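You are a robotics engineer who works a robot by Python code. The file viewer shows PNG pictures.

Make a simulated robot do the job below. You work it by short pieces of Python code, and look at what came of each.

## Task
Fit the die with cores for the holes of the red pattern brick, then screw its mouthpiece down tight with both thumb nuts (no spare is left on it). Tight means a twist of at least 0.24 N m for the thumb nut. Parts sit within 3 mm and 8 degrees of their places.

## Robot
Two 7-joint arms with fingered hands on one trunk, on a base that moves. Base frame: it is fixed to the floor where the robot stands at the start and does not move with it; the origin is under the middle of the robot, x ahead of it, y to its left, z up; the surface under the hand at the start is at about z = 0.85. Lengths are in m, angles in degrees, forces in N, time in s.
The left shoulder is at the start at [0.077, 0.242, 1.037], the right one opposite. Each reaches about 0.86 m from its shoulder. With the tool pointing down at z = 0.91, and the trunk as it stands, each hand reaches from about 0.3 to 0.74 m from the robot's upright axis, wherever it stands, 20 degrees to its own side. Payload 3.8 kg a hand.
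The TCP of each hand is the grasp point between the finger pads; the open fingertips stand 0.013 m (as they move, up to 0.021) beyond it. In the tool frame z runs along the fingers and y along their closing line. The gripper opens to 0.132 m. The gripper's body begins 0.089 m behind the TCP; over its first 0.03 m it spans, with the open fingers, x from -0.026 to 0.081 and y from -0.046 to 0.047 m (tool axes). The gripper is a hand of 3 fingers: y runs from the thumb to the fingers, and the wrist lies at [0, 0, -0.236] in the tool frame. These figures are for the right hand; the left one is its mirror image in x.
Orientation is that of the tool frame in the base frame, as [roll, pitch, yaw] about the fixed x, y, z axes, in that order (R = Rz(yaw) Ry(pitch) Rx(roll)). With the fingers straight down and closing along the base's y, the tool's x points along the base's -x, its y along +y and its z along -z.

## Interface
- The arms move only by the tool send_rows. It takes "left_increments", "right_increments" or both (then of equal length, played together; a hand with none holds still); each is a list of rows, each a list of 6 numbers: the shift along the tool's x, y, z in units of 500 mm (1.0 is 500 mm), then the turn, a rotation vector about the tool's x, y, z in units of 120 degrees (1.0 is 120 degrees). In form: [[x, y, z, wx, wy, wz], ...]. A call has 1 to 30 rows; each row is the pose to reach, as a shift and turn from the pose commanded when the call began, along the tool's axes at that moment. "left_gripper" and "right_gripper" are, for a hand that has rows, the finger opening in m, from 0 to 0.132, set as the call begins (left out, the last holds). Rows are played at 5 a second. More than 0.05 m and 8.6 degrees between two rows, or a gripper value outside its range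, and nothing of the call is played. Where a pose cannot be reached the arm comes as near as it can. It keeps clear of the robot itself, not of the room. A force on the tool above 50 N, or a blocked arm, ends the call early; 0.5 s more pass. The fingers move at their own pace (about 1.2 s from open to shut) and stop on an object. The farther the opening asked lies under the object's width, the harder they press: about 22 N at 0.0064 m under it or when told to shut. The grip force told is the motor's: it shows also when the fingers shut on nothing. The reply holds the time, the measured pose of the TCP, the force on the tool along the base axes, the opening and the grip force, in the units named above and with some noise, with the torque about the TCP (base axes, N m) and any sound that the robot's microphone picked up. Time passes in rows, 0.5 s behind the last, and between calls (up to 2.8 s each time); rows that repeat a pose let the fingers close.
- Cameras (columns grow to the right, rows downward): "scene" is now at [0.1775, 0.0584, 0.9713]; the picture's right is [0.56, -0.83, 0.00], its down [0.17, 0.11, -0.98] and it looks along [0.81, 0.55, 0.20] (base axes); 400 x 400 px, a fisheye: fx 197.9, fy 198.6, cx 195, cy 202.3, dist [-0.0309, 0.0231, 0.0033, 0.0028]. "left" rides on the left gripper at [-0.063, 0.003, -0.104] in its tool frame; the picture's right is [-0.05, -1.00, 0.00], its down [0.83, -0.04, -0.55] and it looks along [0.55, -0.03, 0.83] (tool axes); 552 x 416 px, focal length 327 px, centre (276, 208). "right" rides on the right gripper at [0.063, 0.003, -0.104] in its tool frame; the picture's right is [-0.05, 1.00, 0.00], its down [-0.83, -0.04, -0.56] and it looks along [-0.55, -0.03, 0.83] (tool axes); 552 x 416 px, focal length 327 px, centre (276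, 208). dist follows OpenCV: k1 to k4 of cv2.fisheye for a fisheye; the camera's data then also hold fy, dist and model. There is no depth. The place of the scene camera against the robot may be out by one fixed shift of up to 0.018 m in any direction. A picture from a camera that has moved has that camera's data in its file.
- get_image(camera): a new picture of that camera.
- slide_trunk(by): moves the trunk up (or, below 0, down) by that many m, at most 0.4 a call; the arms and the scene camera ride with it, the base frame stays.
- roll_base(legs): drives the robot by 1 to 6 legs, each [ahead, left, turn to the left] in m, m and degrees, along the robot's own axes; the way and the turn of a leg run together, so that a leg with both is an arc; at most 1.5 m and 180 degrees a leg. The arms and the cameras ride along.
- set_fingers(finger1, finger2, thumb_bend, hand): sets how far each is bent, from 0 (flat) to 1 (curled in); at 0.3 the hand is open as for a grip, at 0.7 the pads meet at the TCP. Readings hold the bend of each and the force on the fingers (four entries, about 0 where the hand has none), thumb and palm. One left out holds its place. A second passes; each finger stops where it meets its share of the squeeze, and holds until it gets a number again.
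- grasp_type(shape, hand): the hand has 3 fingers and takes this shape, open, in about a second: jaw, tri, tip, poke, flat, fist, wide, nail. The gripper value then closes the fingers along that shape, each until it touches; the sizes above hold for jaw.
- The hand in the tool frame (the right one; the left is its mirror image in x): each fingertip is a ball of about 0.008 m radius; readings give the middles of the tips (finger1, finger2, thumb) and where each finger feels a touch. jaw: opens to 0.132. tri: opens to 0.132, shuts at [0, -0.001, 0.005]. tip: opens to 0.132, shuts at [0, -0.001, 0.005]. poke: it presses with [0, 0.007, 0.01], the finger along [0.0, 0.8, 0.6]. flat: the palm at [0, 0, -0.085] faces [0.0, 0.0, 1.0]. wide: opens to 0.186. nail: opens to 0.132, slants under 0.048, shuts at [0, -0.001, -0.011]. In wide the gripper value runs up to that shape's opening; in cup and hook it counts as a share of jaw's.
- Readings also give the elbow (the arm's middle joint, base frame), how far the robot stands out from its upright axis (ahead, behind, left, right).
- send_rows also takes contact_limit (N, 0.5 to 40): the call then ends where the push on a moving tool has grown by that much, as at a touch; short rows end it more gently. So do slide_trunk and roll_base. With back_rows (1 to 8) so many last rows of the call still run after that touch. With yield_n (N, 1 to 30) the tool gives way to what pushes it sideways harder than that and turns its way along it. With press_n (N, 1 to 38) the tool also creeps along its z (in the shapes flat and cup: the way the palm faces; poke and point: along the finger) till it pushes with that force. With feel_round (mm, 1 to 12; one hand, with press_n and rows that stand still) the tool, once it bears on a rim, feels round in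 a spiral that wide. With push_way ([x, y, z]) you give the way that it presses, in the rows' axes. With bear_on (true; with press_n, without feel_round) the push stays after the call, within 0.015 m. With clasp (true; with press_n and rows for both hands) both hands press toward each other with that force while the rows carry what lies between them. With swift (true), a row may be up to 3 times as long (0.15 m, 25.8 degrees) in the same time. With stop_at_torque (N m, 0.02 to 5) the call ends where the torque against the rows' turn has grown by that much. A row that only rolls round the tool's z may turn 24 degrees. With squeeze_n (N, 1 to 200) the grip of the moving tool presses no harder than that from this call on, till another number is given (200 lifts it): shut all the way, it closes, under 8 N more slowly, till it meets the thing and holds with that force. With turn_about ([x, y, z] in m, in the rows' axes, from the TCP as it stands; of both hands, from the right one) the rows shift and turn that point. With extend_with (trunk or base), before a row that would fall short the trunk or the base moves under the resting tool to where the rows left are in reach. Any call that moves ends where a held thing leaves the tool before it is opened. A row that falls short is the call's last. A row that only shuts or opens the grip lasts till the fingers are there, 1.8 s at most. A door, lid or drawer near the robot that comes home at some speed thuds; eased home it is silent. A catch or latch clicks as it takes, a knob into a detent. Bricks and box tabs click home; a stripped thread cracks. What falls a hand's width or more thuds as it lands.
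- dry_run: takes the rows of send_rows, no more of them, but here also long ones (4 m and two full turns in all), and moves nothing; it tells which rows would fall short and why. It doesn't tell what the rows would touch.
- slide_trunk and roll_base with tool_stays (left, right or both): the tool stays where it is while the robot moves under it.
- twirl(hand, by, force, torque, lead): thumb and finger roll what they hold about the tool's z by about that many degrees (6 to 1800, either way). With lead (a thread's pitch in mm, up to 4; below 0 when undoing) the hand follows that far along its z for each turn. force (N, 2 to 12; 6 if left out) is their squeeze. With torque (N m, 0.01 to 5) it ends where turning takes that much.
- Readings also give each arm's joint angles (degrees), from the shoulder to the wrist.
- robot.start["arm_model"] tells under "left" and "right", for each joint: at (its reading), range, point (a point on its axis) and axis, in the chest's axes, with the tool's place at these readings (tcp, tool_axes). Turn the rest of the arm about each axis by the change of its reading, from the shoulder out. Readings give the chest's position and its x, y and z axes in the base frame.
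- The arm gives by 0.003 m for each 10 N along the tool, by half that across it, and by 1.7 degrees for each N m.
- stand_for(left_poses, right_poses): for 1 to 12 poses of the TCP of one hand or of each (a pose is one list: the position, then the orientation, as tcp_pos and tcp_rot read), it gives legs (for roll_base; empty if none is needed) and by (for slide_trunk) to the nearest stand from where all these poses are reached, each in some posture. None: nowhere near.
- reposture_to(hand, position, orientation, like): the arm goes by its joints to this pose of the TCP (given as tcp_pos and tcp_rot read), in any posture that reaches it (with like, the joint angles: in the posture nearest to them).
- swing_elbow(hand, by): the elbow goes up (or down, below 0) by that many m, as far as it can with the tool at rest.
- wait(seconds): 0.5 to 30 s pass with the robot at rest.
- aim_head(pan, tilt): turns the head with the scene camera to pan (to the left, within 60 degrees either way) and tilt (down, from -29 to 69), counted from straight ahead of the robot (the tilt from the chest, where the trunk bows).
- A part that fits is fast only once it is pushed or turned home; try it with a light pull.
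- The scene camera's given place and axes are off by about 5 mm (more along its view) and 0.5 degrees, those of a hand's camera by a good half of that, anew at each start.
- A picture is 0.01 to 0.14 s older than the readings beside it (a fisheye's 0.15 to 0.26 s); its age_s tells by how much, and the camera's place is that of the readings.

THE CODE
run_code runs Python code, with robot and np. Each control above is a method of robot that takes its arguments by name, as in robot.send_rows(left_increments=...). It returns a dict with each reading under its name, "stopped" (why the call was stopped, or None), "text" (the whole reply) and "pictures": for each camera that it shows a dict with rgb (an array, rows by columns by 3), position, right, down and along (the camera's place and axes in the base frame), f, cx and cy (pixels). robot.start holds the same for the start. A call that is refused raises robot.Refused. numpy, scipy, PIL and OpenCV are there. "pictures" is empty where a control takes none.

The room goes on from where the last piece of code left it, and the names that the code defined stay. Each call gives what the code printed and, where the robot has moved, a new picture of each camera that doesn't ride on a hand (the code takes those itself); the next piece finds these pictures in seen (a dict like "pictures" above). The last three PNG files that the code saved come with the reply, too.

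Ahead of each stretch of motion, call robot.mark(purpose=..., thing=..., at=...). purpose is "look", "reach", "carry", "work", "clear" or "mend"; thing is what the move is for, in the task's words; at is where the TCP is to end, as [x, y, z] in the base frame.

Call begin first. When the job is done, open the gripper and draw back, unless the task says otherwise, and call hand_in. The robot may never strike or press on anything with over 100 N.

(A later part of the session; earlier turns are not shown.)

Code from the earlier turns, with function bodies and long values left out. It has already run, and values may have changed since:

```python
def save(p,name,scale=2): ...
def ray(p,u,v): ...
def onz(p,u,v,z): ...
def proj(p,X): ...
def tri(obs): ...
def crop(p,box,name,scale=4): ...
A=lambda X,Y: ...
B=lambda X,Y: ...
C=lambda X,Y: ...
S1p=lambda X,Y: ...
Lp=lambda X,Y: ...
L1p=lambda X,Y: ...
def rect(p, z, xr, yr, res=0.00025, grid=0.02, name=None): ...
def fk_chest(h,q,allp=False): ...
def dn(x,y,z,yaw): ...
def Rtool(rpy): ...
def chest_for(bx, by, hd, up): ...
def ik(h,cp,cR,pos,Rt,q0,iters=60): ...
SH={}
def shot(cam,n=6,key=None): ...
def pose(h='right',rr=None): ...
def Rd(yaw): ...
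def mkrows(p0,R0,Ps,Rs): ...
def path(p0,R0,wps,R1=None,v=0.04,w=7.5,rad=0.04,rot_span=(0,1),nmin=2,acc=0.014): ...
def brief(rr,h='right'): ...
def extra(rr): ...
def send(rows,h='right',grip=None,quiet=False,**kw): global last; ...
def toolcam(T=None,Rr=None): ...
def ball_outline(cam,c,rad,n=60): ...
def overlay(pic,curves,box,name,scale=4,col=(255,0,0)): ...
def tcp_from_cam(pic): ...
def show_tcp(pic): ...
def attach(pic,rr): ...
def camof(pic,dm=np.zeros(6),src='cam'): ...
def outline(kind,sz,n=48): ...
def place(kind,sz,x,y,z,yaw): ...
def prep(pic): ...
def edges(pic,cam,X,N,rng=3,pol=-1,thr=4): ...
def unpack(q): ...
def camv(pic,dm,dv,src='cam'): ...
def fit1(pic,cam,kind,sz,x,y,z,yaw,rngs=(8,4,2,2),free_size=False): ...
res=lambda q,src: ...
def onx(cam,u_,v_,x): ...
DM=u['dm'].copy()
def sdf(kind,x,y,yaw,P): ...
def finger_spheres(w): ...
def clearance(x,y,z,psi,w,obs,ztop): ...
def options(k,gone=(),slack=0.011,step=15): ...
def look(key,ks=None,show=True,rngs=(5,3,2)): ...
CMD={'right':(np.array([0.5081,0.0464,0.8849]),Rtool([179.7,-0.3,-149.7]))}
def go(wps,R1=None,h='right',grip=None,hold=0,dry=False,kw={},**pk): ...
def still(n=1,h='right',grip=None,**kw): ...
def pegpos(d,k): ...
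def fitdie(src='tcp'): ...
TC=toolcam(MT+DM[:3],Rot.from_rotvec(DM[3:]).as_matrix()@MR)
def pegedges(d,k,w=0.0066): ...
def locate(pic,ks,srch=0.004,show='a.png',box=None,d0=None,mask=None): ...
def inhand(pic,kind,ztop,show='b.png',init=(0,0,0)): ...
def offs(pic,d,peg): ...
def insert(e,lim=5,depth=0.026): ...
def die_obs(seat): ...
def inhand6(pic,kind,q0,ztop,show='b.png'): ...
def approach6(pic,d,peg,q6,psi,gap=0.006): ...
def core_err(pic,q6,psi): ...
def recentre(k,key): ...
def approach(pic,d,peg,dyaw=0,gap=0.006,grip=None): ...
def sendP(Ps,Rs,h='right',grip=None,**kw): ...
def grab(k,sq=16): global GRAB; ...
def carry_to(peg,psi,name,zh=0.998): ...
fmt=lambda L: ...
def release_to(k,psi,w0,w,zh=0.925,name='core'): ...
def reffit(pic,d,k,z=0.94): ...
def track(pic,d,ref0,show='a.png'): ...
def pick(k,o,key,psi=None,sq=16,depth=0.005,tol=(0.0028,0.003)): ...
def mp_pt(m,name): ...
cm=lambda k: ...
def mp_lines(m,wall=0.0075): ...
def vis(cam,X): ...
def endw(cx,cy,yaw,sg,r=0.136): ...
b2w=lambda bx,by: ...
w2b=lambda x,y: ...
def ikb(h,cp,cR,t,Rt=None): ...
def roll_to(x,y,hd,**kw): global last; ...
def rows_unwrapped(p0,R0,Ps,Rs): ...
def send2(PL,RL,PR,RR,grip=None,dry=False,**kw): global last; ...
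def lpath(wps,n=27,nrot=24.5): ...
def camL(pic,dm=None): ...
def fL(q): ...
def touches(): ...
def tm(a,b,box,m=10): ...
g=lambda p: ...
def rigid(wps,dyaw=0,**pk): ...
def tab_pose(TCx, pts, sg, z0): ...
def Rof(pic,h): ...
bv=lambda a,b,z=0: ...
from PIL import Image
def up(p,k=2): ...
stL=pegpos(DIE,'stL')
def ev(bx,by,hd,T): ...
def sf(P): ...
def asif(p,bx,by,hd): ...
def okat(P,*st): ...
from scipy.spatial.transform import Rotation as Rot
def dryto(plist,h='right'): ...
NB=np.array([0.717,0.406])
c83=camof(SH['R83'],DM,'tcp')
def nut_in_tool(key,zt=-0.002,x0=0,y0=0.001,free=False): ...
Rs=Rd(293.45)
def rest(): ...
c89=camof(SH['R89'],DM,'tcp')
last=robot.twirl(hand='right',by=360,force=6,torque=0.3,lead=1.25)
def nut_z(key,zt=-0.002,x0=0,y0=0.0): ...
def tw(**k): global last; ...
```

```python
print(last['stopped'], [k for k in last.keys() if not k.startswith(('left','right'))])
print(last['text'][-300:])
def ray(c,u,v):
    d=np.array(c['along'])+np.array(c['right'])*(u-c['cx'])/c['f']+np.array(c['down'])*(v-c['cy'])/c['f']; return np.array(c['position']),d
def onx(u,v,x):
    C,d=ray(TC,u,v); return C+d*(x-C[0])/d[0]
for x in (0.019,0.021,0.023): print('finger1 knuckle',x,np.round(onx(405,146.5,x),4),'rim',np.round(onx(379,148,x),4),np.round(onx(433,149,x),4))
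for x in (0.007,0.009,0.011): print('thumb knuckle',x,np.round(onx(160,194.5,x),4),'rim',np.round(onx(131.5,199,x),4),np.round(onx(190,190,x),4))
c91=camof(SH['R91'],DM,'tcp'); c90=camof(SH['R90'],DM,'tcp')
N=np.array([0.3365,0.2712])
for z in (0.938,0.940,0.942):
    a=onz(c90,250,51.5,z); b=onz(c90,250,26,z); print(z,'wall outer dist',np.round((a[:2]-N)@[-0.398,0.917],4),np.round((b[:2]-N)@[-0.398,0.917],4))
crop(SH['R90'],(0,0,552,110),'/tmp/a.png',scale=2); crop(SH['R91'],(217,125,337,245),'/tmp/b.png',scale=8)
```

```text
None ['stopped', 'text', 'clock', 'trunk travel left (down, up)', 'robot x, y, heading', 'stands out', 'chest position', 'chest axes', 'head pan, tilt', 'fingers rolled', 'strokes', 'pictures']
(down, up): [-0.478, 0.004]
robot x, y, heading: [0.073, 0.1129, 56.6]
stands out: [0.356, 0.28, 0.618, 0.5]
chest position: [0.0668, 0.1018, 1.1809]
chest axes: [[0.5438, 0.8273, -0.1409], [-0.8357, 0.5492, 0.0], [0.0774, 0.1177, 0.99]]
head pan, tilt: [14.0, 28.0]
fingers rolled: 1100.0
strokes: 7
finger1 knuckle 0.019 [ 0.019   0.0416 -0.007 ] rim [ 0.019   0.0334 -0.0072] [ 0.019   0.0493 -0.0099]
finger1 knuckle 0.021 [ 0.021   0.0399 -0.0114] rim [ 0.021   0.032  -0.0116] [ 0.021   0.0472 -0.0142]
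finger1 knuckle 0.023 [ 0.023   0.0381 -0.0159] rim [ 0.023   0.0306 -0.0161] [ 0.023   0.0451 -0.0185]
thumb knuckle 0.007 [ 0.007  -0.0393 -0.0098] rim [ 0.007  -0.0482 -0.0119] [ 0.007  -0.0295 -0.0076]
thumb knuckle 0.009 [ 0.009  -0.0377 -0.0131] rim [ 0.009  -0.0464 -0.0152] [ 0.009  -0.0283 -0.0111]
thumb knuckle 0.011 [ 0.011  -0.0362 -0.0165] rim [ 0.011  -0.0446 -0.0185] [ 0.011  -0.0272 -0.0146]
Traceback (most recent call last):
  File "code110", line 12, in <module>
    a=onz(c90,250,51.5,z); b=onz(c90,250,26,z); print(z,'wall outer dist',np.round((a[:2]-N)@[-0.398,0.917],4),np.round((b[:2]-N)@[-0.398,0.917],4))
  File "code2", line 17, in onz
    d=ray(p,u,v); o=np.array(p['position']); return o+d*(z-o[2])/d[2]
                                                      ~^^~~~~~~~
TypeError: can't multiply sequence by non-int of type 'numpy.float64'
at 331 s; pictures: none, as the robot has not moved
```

```python
import cv2
def ray(p,u,v):
    if p.get('dist') is not None and p.get('model','')!='' and 'fish' in str(p.get('model')):
        K=np.array([[p['f'],0,p['cx']],[0,p.get('fy',p['f']),p['cy']],[0,0,1.]])
        x,y=cv2.fisheye.undistortPoints(np.array([[[float(u),float(v)]]]),K,np.array(p['dist'],float))[0,0]
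    else:
        x=(u-p['cx'])/p['f']; y=(v-p['cy'])/p['f']
    d=np.array(p['along'])+np.array(p['right'])*x+np.array(p['down'])*y
    return d/np.linalg.norm(d)
def onx(u,v,x):
    C=np.array(TC['position']); d=ray(TC,u,v); return C+d*(x-C[0])/d[0]
print(SH['S86'].get('model'), onz(c83,276,110.7,0.871))
N=np.array([0.3365,0.2712])
for z in (0.938,0.940,0.942):
    a=onz(c90,250,51.5,z); b=onz(c90,250,26,z); print(z,'wall outer dist',np.round((a[:2]-N)@[-0.398,0.917],4),np.round((b[:2]-N)@[-0.398,0.917],4))
crop(SH['R90'],(0,0,552,110),'/tmp/a.png',scale=2); crop(SH['R91'],(217,125,337,245),'/tmp/b.png',scale=8)
```

```text
fisheye [0.8027 0.2811 0.871 ]
0.938 wall outer dist 0.0461 0.0527
0.94 wall outer dist 0.0464 0.0529
0.942 wall outer dist 0.0467 0.053
at 331 s; pictures: a.png, b.png
```

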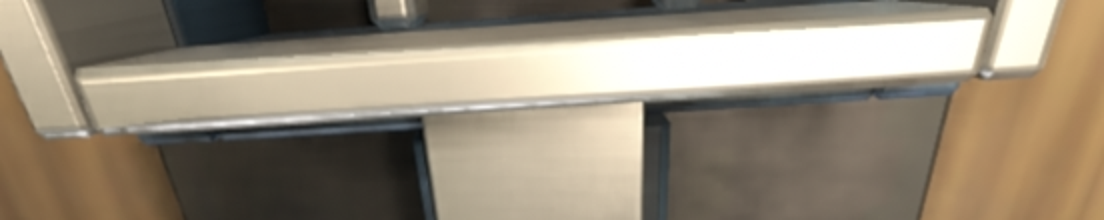

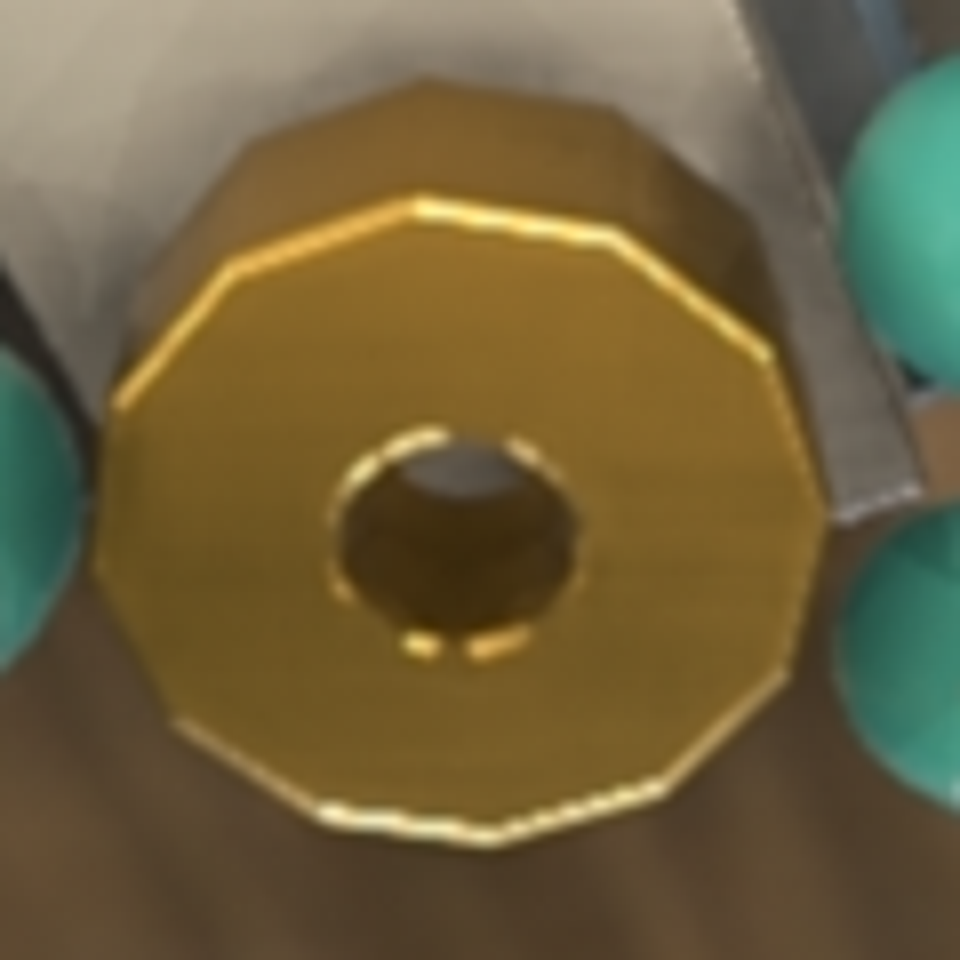

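```python
from PIL import ImageDraw
def circ(c,P,r,n=60):
    t=np.linspace(0,2*np.pi,n); return proj(c,np.array(P)+np.stack([r*np.cos(t),r*np.sin(t),0*t],1))
ims=[]
for k,c in (('R89',c89),('R90',c90),('R91',c91)):
    Q=nut_z(k,zt=-0.003,x0=0.001 if k!='R89' else -0.002,y0=-0.001 if k!='R89' else 0.0015)[0]
    uv=proj(c,Q)[0]; u0,v0=int(uv[0])-22,int(uv[1])-22
    a=np.asarray(SH[k]['rgb'],float)[v0:v0+44,u0:u0+44]; a=np.clip((a/255)**0.6*330,0,255).astype(np.uint8)
    im=Image.fromarray(a).resize((44*12,44*12),Image.BICUBIC); d=ImageDraw.Draw(im)
    for P,r,col in ((Q,0.0052,(255,0,0)),([Q[0],Q[1],0.9284],0.004,(0,255,255))):
        for p in circ(c,P,r): 
            x,y=(p[0]-u0+0.5)*12,(p[1]-v0+0.5)*12; d.ellipse([x-1,y-1,x+1,y+1],fill=col)
    ims.append(np.array(im)); print(k,Q)
Image.fromarray(np.hstack(ims)).save('/tmp/a.png')
for k,c,pts in (('R90',c90,[(422,118),(643,102)]),('R91',c91,[(355,177),(552,78)])):
    P=[onz(c,u/2-0.5,v/2-0.5,0.918) for u,v in pts]; print(k,np.round(P,4),abs((P[0]-P[1])[:2]@[0.9174,0.398]))
```

```text
R89 [0.3393 0.2697 0.9459]
R90 [0.3364 0.2708 0.9447]
R91 [0.3365 0.2717 0.9419]
R90 [[0.3009 0.3013 0.918 ]
 [0.3369 0.3173 0.918 ]] 0.03937839707077333
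R91 [[0.3004 0.3026 0.918 ]
 [0.337  0.3187 0.918 ]] 0.039954846387980435
at 331 s; pictures: a.png
```

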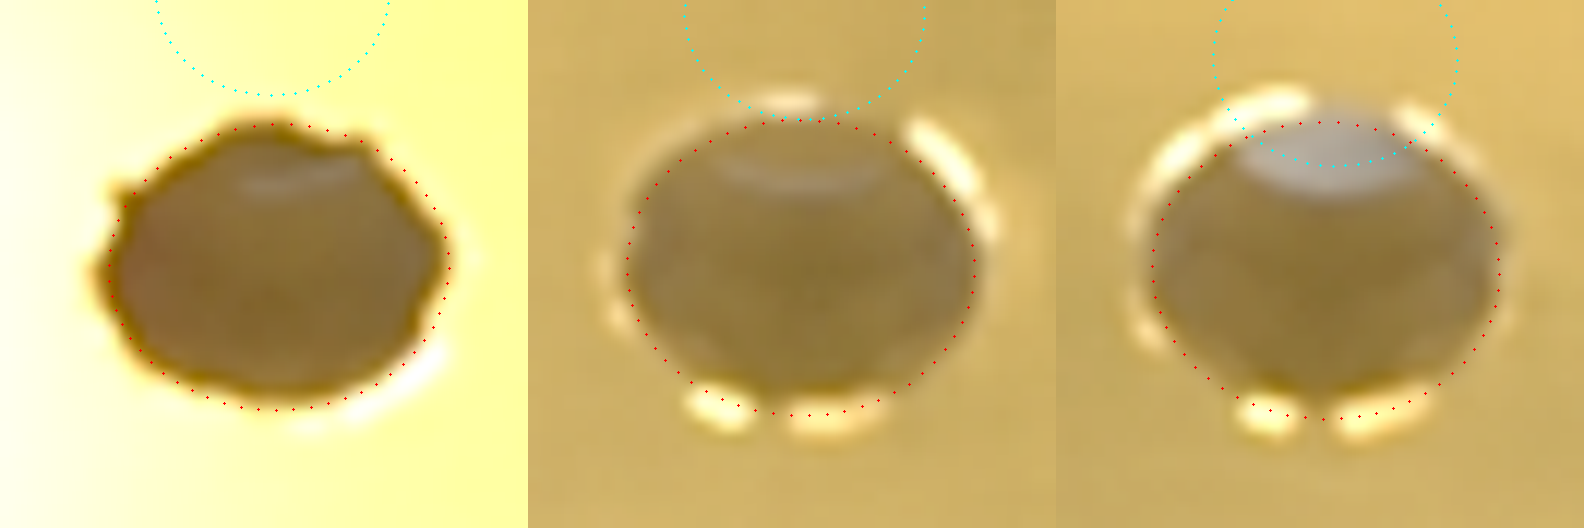

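```python
tw(by=1800,force=8,torque=0.32,lead=0.1); print(last['stopped'])
attach(shot('right',6,'R92'),last); print(nut_z('R92',zt=-0.002))
up(SH['R92']).save('/tmp/r92.png')
```

```text
clock: 402.0
right_tcp_pos: [0.3404, 0.2703, 0.9368]
right_tcp_rot: [179.3, 0.0, -109.6]
right_wrist_force: [0.6, 0.2, -0.3]
right_mean force: [0.15, 0.31, 0.22]
right_ft_torque: [-0.04, 0.01, 0.03]
right_width: 0.0355
right_grasp_force: 0.0
right_shape: tip
right_bend: [0.6, 0.6, 0.59]
right_finger forces: [0.0, 0.0, 0.0, 0.2, 0.0, 0.0]
right_fingertips: [[0.012, 0.0241, 0.0051], [-0.0121, 0.0257, 0.0045], [0.0005, -0.0259, 0.0034]]
right_joint angles: [71.4, 56.3, -59.0, 139.4, 84.7, -96.3, -7.8]
right_elbow: [0.5943, 0.1093, 1.1392]
fingers rolled: 559.0
strokes: 8
stopped: the twist at the wrist rose to the torque asked for
the twist at the wrist rose to the torque asked for
(array([0.3398, 0.2684, 0.9374]), array([ 0.002 , -0.    , -0.0006]), 0.55)
at 402 s; pictures: scene, r92.png
```

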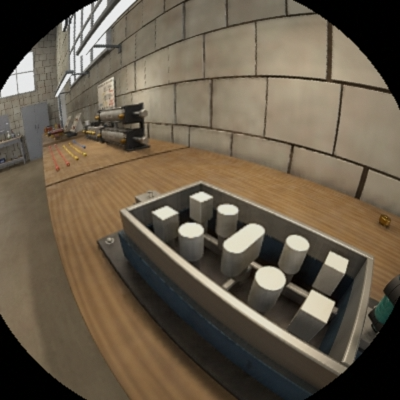

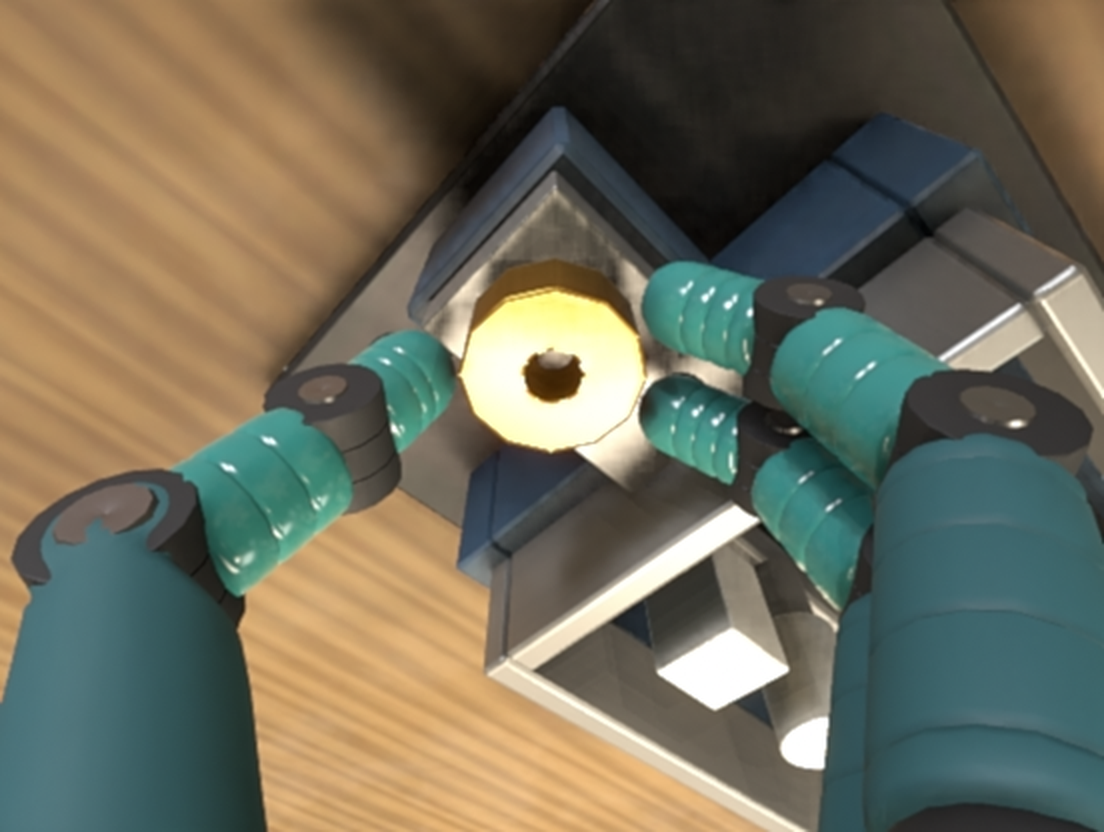

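```python
def show(): print('\n'.join(l for l in last['text'].split('\n') if not l.startswith(('left','trunk','robot x','stands','chest','head','right_elbow','right_shape'))))
last=robot.send_rows(right_increments=[[0]*6]*2,right_gripper=0.019); show()
attach(shot('right',4,'R93'),last)
n=nut_z('R93',zt=-0.001,x0=0.002); print(n)
last=robot.send_rows(right_increments=[[0,0,0,0,0,0.8*k/120] for k in range(1,16)],stop_at_torque=0.29,turn_about=[float(n[1][0]),float(n[1][1]),0]); show()
attach(shot('right',4,'R94'),last)
a=np.hstack([np.asarray(up(SH[k]))[200:560,330:900] for k in ('R93','R94')]); Image.fromarray(a).save('/tmp/a.png')
```

```text
clock: 403.1
right_tcp_pos: [0.3407, 0.2704, 0.9364]
right_tcp_rot: [179.3, 0.0, -109.6]
right_wrist_force: [1.2, 0.1, 0.3]
right_mean force: [0.21, -0.1, 0.06]
right_ft_torque: [0.02, 0.0, 0.06]
right_width: 0.0256
right_grasp_force: 18.5
right_bend: [0.63, 0.64, 0.62]
right_finger forces: [8.4, 5.5, 0.1, 0.1, 14.5, 0.1]
right_fingertips: [[0.0125, 0.0189, 0.005], [-0.0118, 0.0177, 0.0045], [-0.0002, -0.021, 0.0036]]
right_touch: [[0.0095, 0.0154, 0.0046], [-0.0087, 0.0132, 0.0037], [0.0019, -0.0148, 0.0041]]
right_joint angles: [71.3, 56.3, -59.0, 139.3, 84.6, -96.3, -7.9]
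right joints allow a turn about the tool's z of: [180.0, -160.0]
(array([0.3396, 0.2682, 0.9376]), array([ 0.0024,  0.0003, -0.0012]), 0.59)
clock: 408.7
right_tcp_pos: [0.3413, 0.2715, 0.9364]
right_tcp_rot: [179.0, 0.0, -120.9]
right_wrist_force: [1.9, 2.2, -0.6]
right_ft_torque: [0.05, 0.05, 0.27]
right_width: 0.025
right_grasp_force: 20.4
right_bend: [0.63, 0.64, 0.62]
right_finger forces: [12.1, 8.5, 0.0, 0.0, 22.2, 0.1]
right_fingertips: [[0.0125, 0.0189, 0.005], [-0.012, 0.0182, 0.0049], [-0.0002, -0.021, 0.0036]]
right_touch: [[0.0095, 0.0155, 0.0051], [-0.0095, 0.0129, 0.0043], [0.0019, -0.0144, 0.0043]]
right_joint angles: [70.8, 56.5, -58.4, 139.6, 84.4, -96.4, 3.3]
right joints allow a turn about the tool's z of: [170.0, -170.0]
at 409 s; pictures: scene, a.png
```

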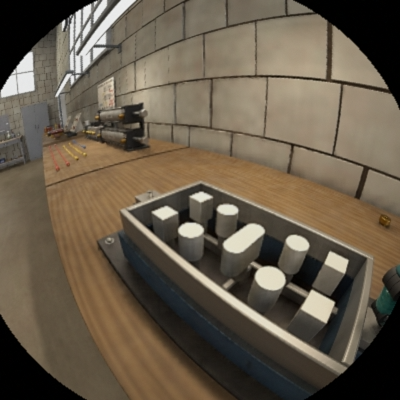

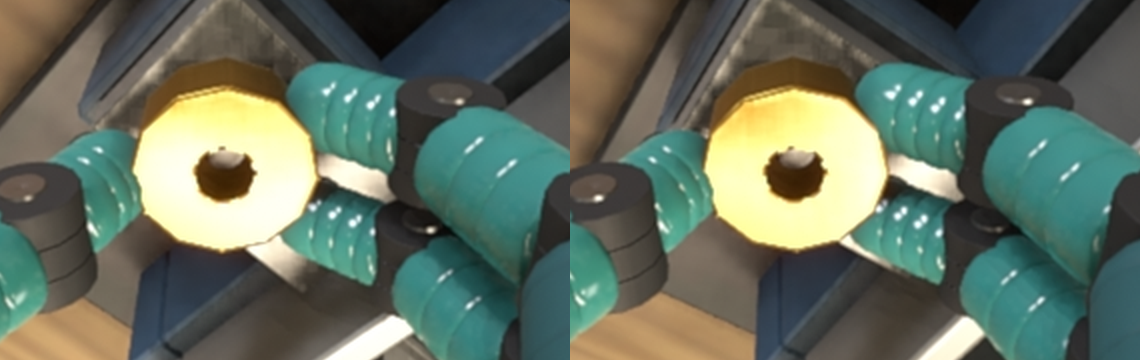

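```python
from scipy.ndimage import map_coordinates
def nut_phase(key,Q=None,**k):
    pic=SH[key]; c=camof(pic,DM,'tcp')
    if Q is None: Q=nut_z(key,**k)[0]
    img=np.asarray(pic['rgb'],float)
    th=np.radians(np.arange(0,360,2.0)); rr=np.linspace(0.0145,0.0185,41)
    E=[];Wt=[]
    for t in th:
        P=Q+np.stack([rr*np.cos(t),rr*np.sin(t),0*rr],1); uv=proj(c,P)
        v=np.stack([map_coordinates(img[...,j],[uv[:,1],uv[:,0]],order=1) for j in range(3)],1)
        g=np.linalg.norm(np.gradient(v,axis=0),axis=1); i=g.argmax(); w=np.clip(g-0.5*g[i],0,None); w[np.abs(np.arange(41)-i)>7]=0
        E.append((w*rr).sum()/w.sum()); Wt.append(g[i])
    E=np.array(E); Wt=np.sqrt(np.array(Wt)); 
    A=np.stack([np.ones_like(th),np.cos(th),np.sin(th),np.cos(2*th),np.sin(2*th),np.cos(12*th),np.sin(12*th)],1)
    w=Wt.copy()
    for _ in range(6):
        x=np.linalg.lstsq(A*w[:,None],E*w,rcond=None)[0]; res=E-A@x; w=Wt/(1+(res/0.0002)**2)**0.5
    return round(float(np.degrees(np.arctan2(x[6],x[5]))/12%30),1), round(float(np.hypot(x[5],x[6])*1000),2)
for k in ['R90','R91','R92','R93','R94']: print(k,nut_phase(k,zt=-0.002,x0=0.002), nut_z(k,zt=-0.002,x0=0.002))
crop(SH['R93'],(217,120,337,240),'/tmp/a.png',scale=7); crop(SH['R94'],(217,120,337,240),'/tmp/b.png',scale=7)
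```

```text
R90 (17.2, 0.2) (array([0.3364, 0.2708, 0.9447]), array([ 0.0012, -0.0009, -0.0039]), 0.71)
R91 (5.9, 0.22) (array([0.3365, 0.2717, 0.9419]), array([ 0.0016, -0.001 , -0.0035]), 0.67)
R92 (5.8, 0.23) (array([0.3398, 0.2684, 0.9374]), array([ 0.002 , -0.    , -0.0006]), 0.55)
R93 (4.8, 0.21) (array([0.3396, 0.2682, 0.9376]), array([ 0.0024,  0.0003, -0.0012]), 0.59)
R94 (26.2, 0.21) (array([0.3398, 0.2697, 0.9372]), array([ 0.0023,  0.0004, -0.0008]), 0.41)
at 409 s; pictures: a.png, b.png
```

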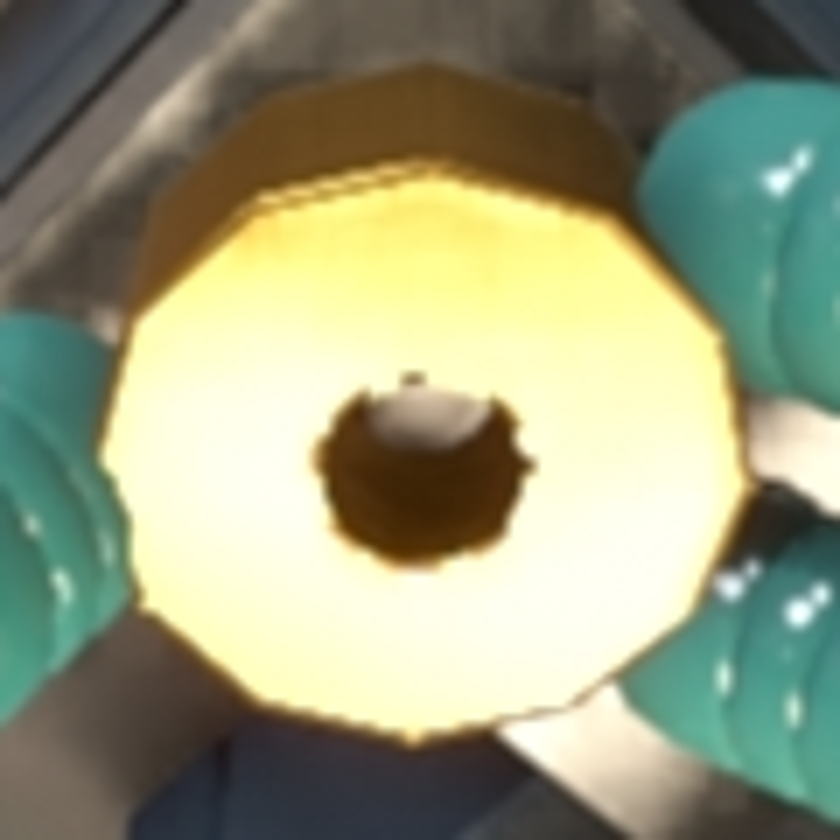

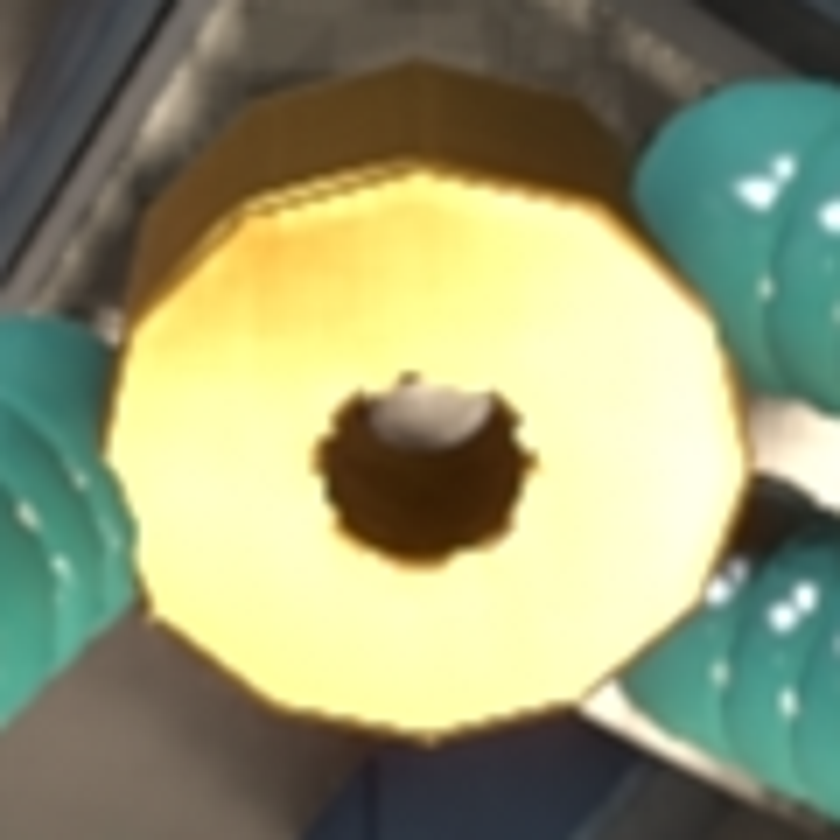

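```python
last=robot.send_rows(right_increments=[[0,0,0,0,0,min(k,16)*1.25/120] for k in range(1,20)],stop_at_torque=0.12,turn_about=[0.0023,0.0004,0]); show()
attach(shot('right',4,'R95'),last)
print(nut_phase('R95',zt=-0.001,x0=0.002), nut_z('R95',zt=-0.001,x0=0.002))
up(SH['R95']).save('/tmp/a.png')
```

```text
clock: 411.0
right_tcp_pos: [0.3416, 0.2714, 0.9363]
right_tcp_rot: [179.0, 0.1, -127.8]
right_wrist_force: [1.7, -0.6, 0.4]
right_ft_torque: [0.0, 0.04, 0.23]
right_width: 0.025
right_grasp_force: 19.6
right_bend: [0.63, 0.64, 0.62]
right_finger forces: [12.9, 7.9, 0.1, 0.1, 21.6, 0.1]
right_fingertips: [[0.0125, 0.0189, 0.005], [-0.012, 0.0182, 0.0049], [-0.0002, -0.021, 0.0036]]
right_touch: [[0.0098, 0.0149, 0.0047], [-0.0084, 0.0128, 0.0055], [0.0021, -0.0149, 0.0042]]
right_joint angles: [70.6, 56.4, -58.2, 139.7, 84.2, -96.6, 10.1]
right joints allow a turn about the tool's z of: [160.0, -180.0]
stopped in row 7 (right hand): the torque grew by the amount asked; the commanded pose is now the measured one
(20.4, 0.19) (array([0.3396, 0.2694, 0.9375]), array([ 0.0028,  0.0004, -0.0012]), 0.65)
at 411 s; pictures: scene, a.png
```

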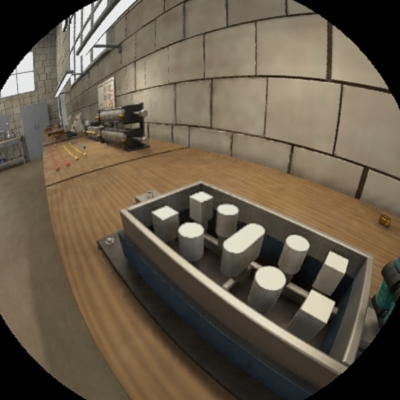

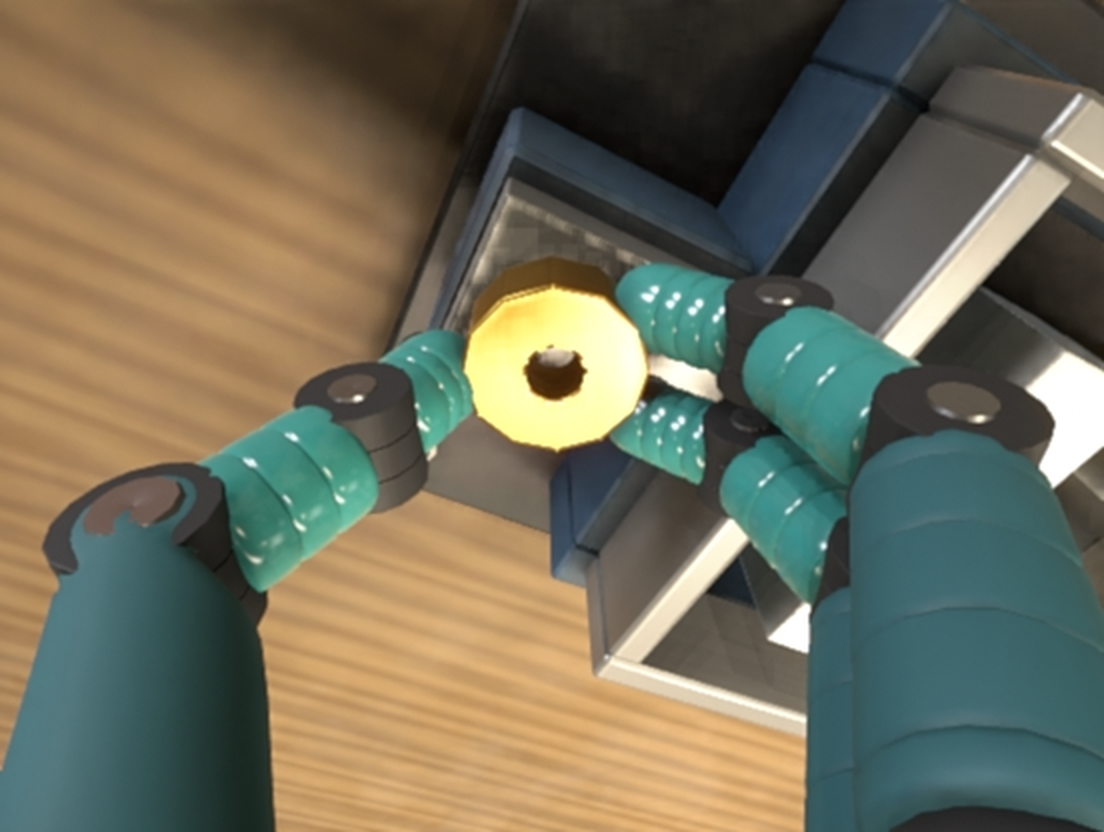

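```python
last=robot.send_rows(right_increments=[[0,0,0,0,0,min(k,3)*1.0/120] for k in range(1,5)],turn_about=[0.0026,0.0004,0]); show()
T=[]
for i in range(6):
    g=robot.get_image(camera='right'); 
    if 'right_ft_torque' in g: T.append(g['right_ft_torque'])
print(list(g.keys())[:8], T)
attach(shot('right',4,'R96'),last)
print(nut_phase('R96',zt=-0.001,x0=0.002), nut_z('R96',zt=-0.001,x0=0.002))
```

```text
clock: 411.9
right_tcp_pos: [0.3417, 0.2713, 0.9363]
right_tcp_rot: [179.0, 0.0, -130.4]
right_wrist_force: [1.0, -0.5, -0.3]
right_ft_torque: [0.02, 0.03, 0.36]
right_width: 0.0249
right_grasp_force: 20.2
right_bend: [0.63, 0.64, 0.62]
right_finger forces: [13.2, 8.4, 0.0, 0.0, 23.0, 0.1]
right_fingertips: [[0.0125, 0.0189, 0.005], [-0.012, 0.0182, 0.0049], [-0.0002, -0.021, 0.0036]]
right_touch: [[0.0103, 0.0145, 0.0054], [-0.0091, 0.0126, 0.005], [0.003, -0.0154, 0.0042]]
right_joint angles: [70.5, 56.4, -58.1, 139.7, 84.2, -96.6, 12.8]
right joints allow a turn about the tool's z of: [160.0, -180.0]
['stopped', 'text', 'taken', 'pictures'] []
(18.9, 0.19) (array([0.3396, 0.2695, 0.9373]), array([ 0.0027,  0.0004, -0.001 ]), 0.52)
at 412 s; pictures: scene
```

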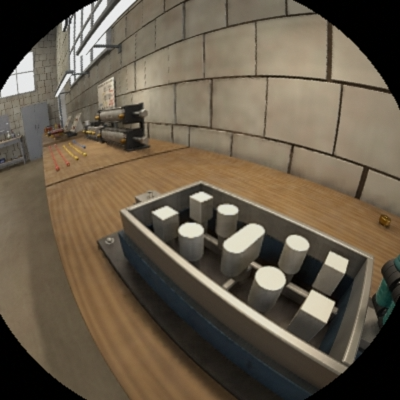

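```python
p,R=pose('right'); CMD['right']=(p,R@Rot.from_euler('z',0.5,degrees=True).as_matrix())
robot.mark(purpose="clear",thing="thumb nut",at=[float(p[0]),float(p[1]),0.975])
Pw,Rw=path(p,CMD['right'][1],[p+[0,0,0.035]],v=0.02,acc=0.008)
Pw=np.vstack([[p],Pw]); Rw=np.array([CMD['right'][1]]+list(Rw))
sendP(Pw,Rw,grip=0.033)
attach(shot('right',6,'R97'),last)
print(nut_phase('R97',zt=0.034,x0=0.002), nut_z('R97',zt=0.034,x0=0.002))
robot.mark(purpose="reach",thing="thumb nut",at=[0.717,0.406,0.869])
p0=CMD['right'][0]
r=go([p0+[0.05,0.015,0.02],[0.66,0.385,0.965],[NB[0],NB[1],0.915]],Rd(245),grip=0.046,v=0.045)
attach(shot('right',6,'R98'),last)
up(SH['R97']).save('/tmp/a.png'); up(SH['R98']).save('/tmp/b.png')
print(nut_z('R98',zt=0.044),nut_phase('R98',zt=0.044))
```

```text
tcp_pos [0.3419, 0.2716, 0.9719] | tcp_rot [179.0, 0.1, -131.0] | wrist_force [0.3, -0.2, 0.9] | ft_torque [0.0, 0.0, 0.01] | width 0.0327 | grasp_force 0.0 | finger forces [0.0, 0.1, 0.1, 0.0, 0.1, 0.0] | joint angles [74.6, 57.2, -54.3, 139.8, 91.2, -98.5, 14.5] | t=413.9 stopped=None
right joints allow a turn about the tool's z of: [150.0, -180.0]
(18.6, 0.25) (array([0.3401, 0.2694, 0.9364]), array([ 0.0029, -0.0007,  0.0355]), 0.69)
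tcp_pos [0.7156, 0.4047, 0.9162] | tcp_rot [-180.0, 0.0, -115.1] | wrist_force [0.5, -0.1, -0.3] | ft_torque [-0.01, 0.01, 0.01] | width 0.0458 | grasp_force 0.0 | finger forces [0.0, 0.1, 0.1, 0.1, 0.0, 0.0] | joint angles [76.4, 52.0, -55.8, 50.1, 79.4, -91.1, -85.9] | t=417.0 stopped=None
right joints allow a turn about the tool's z of: [260.0, -80.0]
(array([0.717 , 0.4052, 0.87  ]), array([-0.001 , -0.0011,  0.0462]), 0.52) (16.0, 0.22)
at 417 s; pictures: scene, a.png, b.png
```

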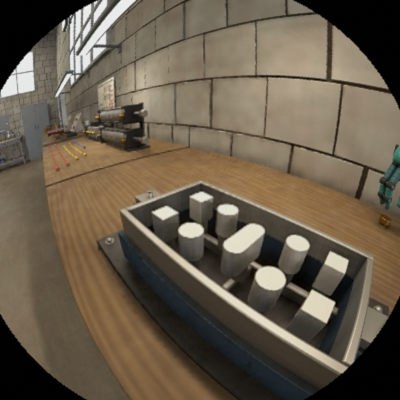

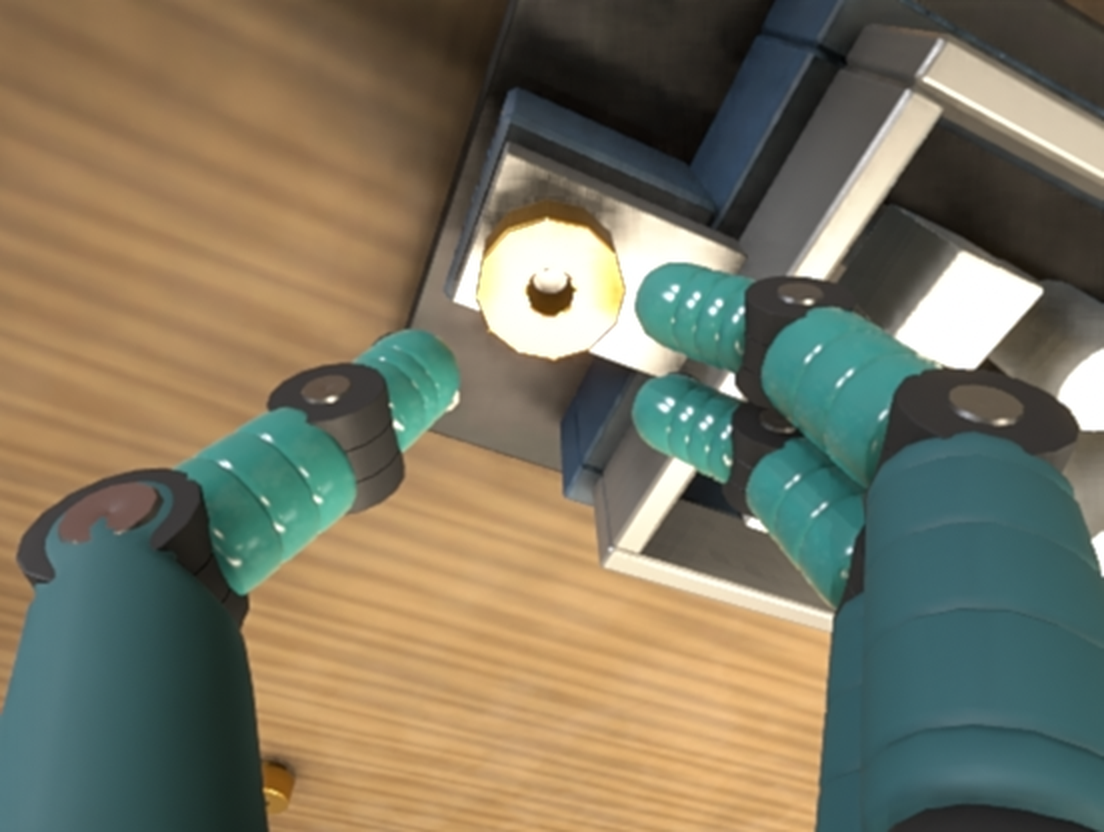

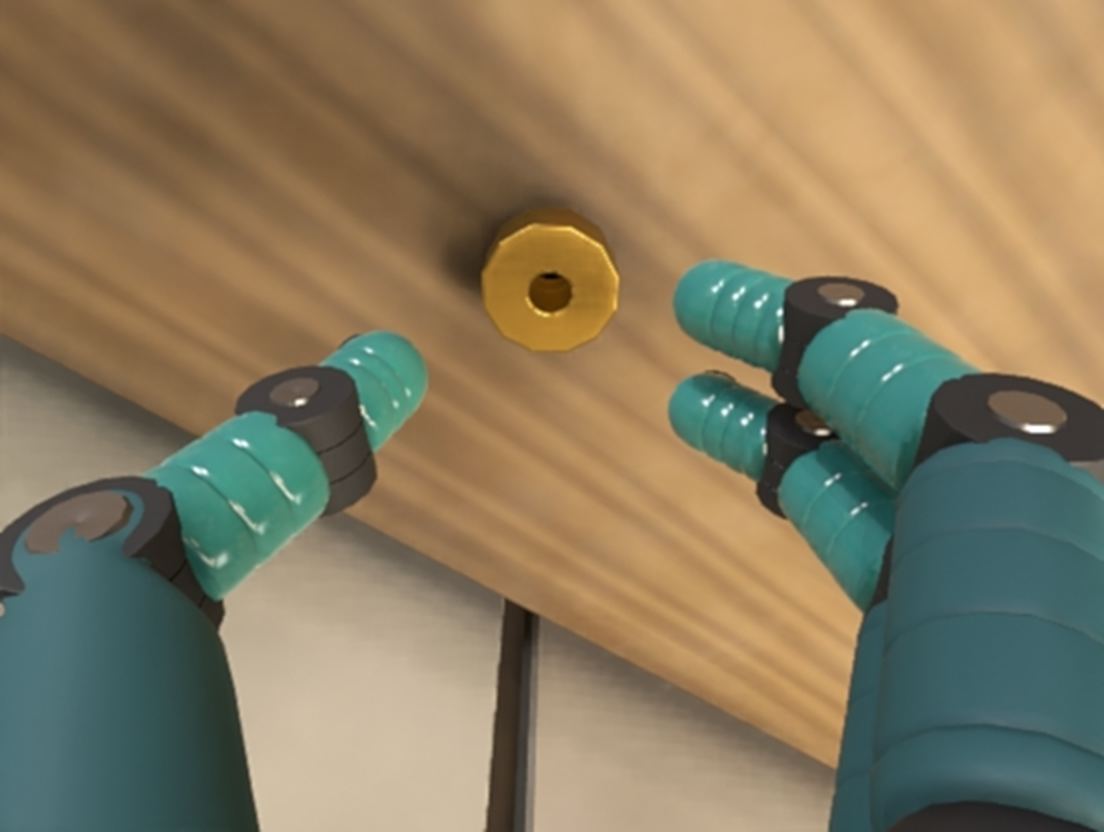

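```python
r=go([[0.7190,0.4062,0.8695]],Rd(245),v=0.012,acc=0.006,kw=dict(contact_limit=6))
attach(shot('right',4,'R99'),last)
print(nut_z('R99',zt=-0.002), nut_in_tool('R99',pose('right')[0][2]-0.871))
up(SH['R99']).save('/tmp/a.png')
```

```text
tcp_pos [0.718, 0.4041, 0.8688] | tcp_rot [-180.0, -0.1, -115.2] | wrist_force [0.3, -0.4, 0.3] | ft_torque [-0.01, 0.01, 0.01] | width 0.0458 | grasp_force 0.0 | finger forces [0.1, 0.0, 0.0, 0.0, 0.0, 0.0] | joint angles [72.9, 49.4, -55.9, 47.0, 77.9, -86.6, -87.6] | t=419.1 stopped=None
right joints allow a turn about the tool's z of: [260.0, -80.0]
(array([0.7175, 0.4063, 0.8713]), array([-0.0018,  0.0014, -0.0025]), 0.67) (array([-0.002 ,  0.0014, -0.0022]), np.float64(1.0000734975709902), np.float64(0.6873641387322491))
at 419 s; pictures: scene, a.png
```

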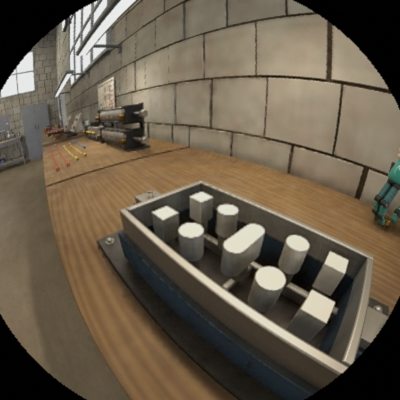

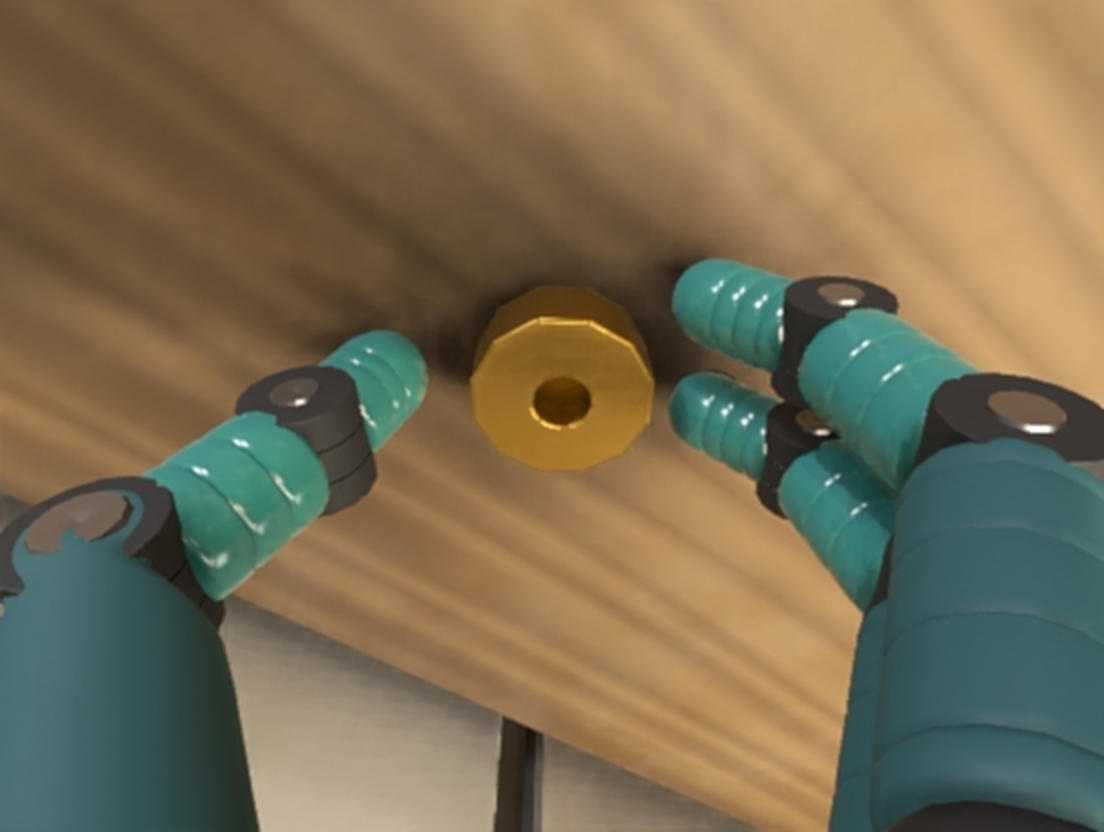

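```python
p0,R0=CMD['right']
Ps=[p0+[0.0008,0.0016,0.0005]]*3
r=sendP(np.array(Ps),np.array([R0]*3),grip=0.021)
print(last['right_fingertips'], last.get('right_touch'))
attach(shot('right',4,'R100'),last); n=nut_z('R100',zt=-0.002); print(n)
NT=n[1]
tgt=np.array([stL[0],stL[1],0.995])-Rs@np.array([NT[0],NT[1],0]); print(tgt)
p0=CMD['right'][0]
W=[p0+[0,0,0.06],[0.50,0.50,0.995],tgt]
go(W,Rs,dry=True,v=0.045,rot_span=(0.15,0.95))
tg=list(tgt)
print(dryto([list(p0+[0,0,0.06])+[180,0,245],[0.5,0.5,0.995,180,0,270],tg+[180,0,293.45],tg[:2]+[0.936,180,0,293.45]]))
up(SH['R100']).save('/tmp/a.png')
```

```text
tcp_pos [0.7203, 0.4052, 0.869] | tcp_rot [-180.0, 0.0, -115.2] | wrist_force [-0.1, 0.0, -0.2] | ft_torque [-0.04, -0.02, 0.03] | width 0.0284 | grasp_force 16.6 | finger forces [4.7, 5.1, 0.0, 0.1, 9.8, 0.0] | joint angles [73.3, 48.9, -56.0, 45.8, 77.8, -86.5, -88.2] | t=420.2 stopped=None
right joints allow a turn about the tool's z of: [260.0, -80.0]
[[0.0121, 0.0199, 0.0046], [-0.0124, 0.0212, 0.0046], [0.0002, -0.02, 0.003]] [[0.0069, 0.016, 0.0041], [-0.0078, 0.0172, 0.0045], [0.0007, -0.0143, 0.0031]]
(array([0.7192, 0.4051, 0.8725]), array([ 0.0006,  0.001 , -0.0035]), 0.68)
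[0.1932 0.6091 0.995 ]
17 every row is in reach
right fingertips at the last pose, as now bent (base frame): [[0.18, 0.59, 0.989], [0.17, 0.612, 0.99], [0.212, 0.617, 0.992]]
every row is in reach | right fingertips at the last pose, as now bent (base frame): [[0.18, 0.59, 0.93], [0.17, 0.612, 0.931], [0.212, 0.617, 0.933]]
at 420 s; pictures: scene, a.png
```

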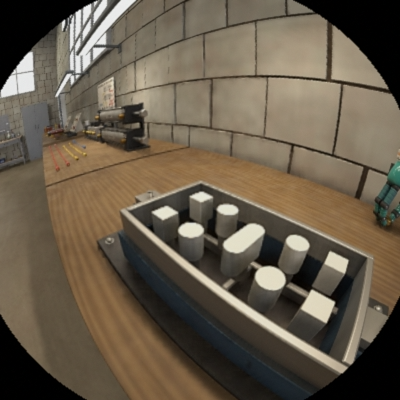

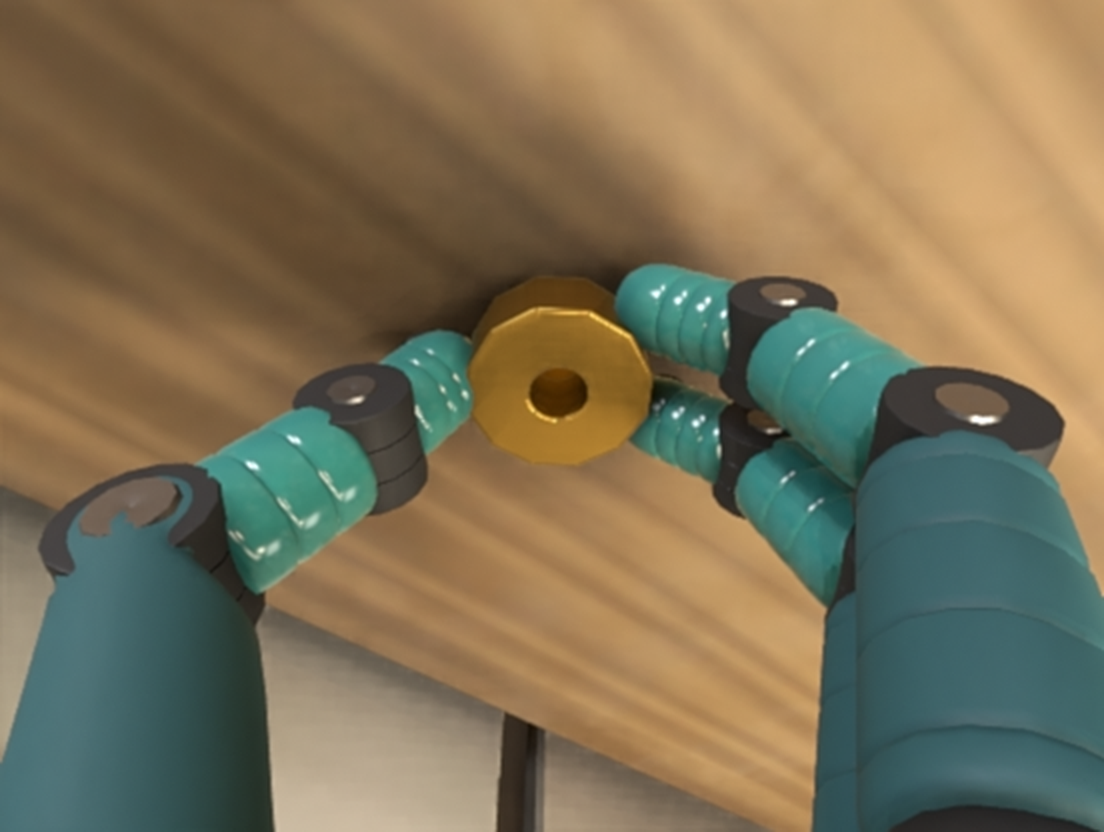

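```python
robot.mark(purpose="carry",thing="thumb nut",at=[0.193,0.609,0.943])
r=go(W,Rs,v=0.045,rot_span=(0.15,0.95))
print(last['right_fingertips'], last.get('right_touch'))
attach(shot('right',6,'R101'),last); c101=camof(SH['R101'],DM,'tcp')
print(nut_z('R101',zt=-0.002), proj(c101,stL))
up(SH['R101']).save('/tmp/a.png'); crop(SH['R101'],(222,60,342,160),'/tmp/b.png',scale=8)
```

```text
tcp_pos [0.1903, 0.6122, 0.9962] | tcp_rot [-179.9, 0.2, -66.8] | wrist_force [-0.2, 0.2, 0.4] | ft_torque [-0.02, -0.05, 0.05] | width 0.0268 | grasp_force 20.4 | finger forces [8.3, 9.2, 0.0, 0.0, 16.9, 0.1] | joint angles [106.2, -6.5, -59.5, 31.8, 79.8, -96.2, -88.0] | t=424.1 stopped=None
right joints allow a turn about the tool's z of: [260.0, -80.0]
[[0.0121, 0.0199, 0.0046], [-0.0123, 0.0207, 0.0052], [0.0002, -0.02, 0.003]] [[0.0072, 0.0156, 0.0047], [-0.0076, 0.0172, 0.0046], [0.0002, -0.0146, 0.0022]]
(array([0.1894, 0.6118, 0.9994]), array([ 0.    ,  0.001 , -0.0032]), 0.41) [[275.8439 119.1767]]
at 424 s; pictures: scene, a.png, b.png
```

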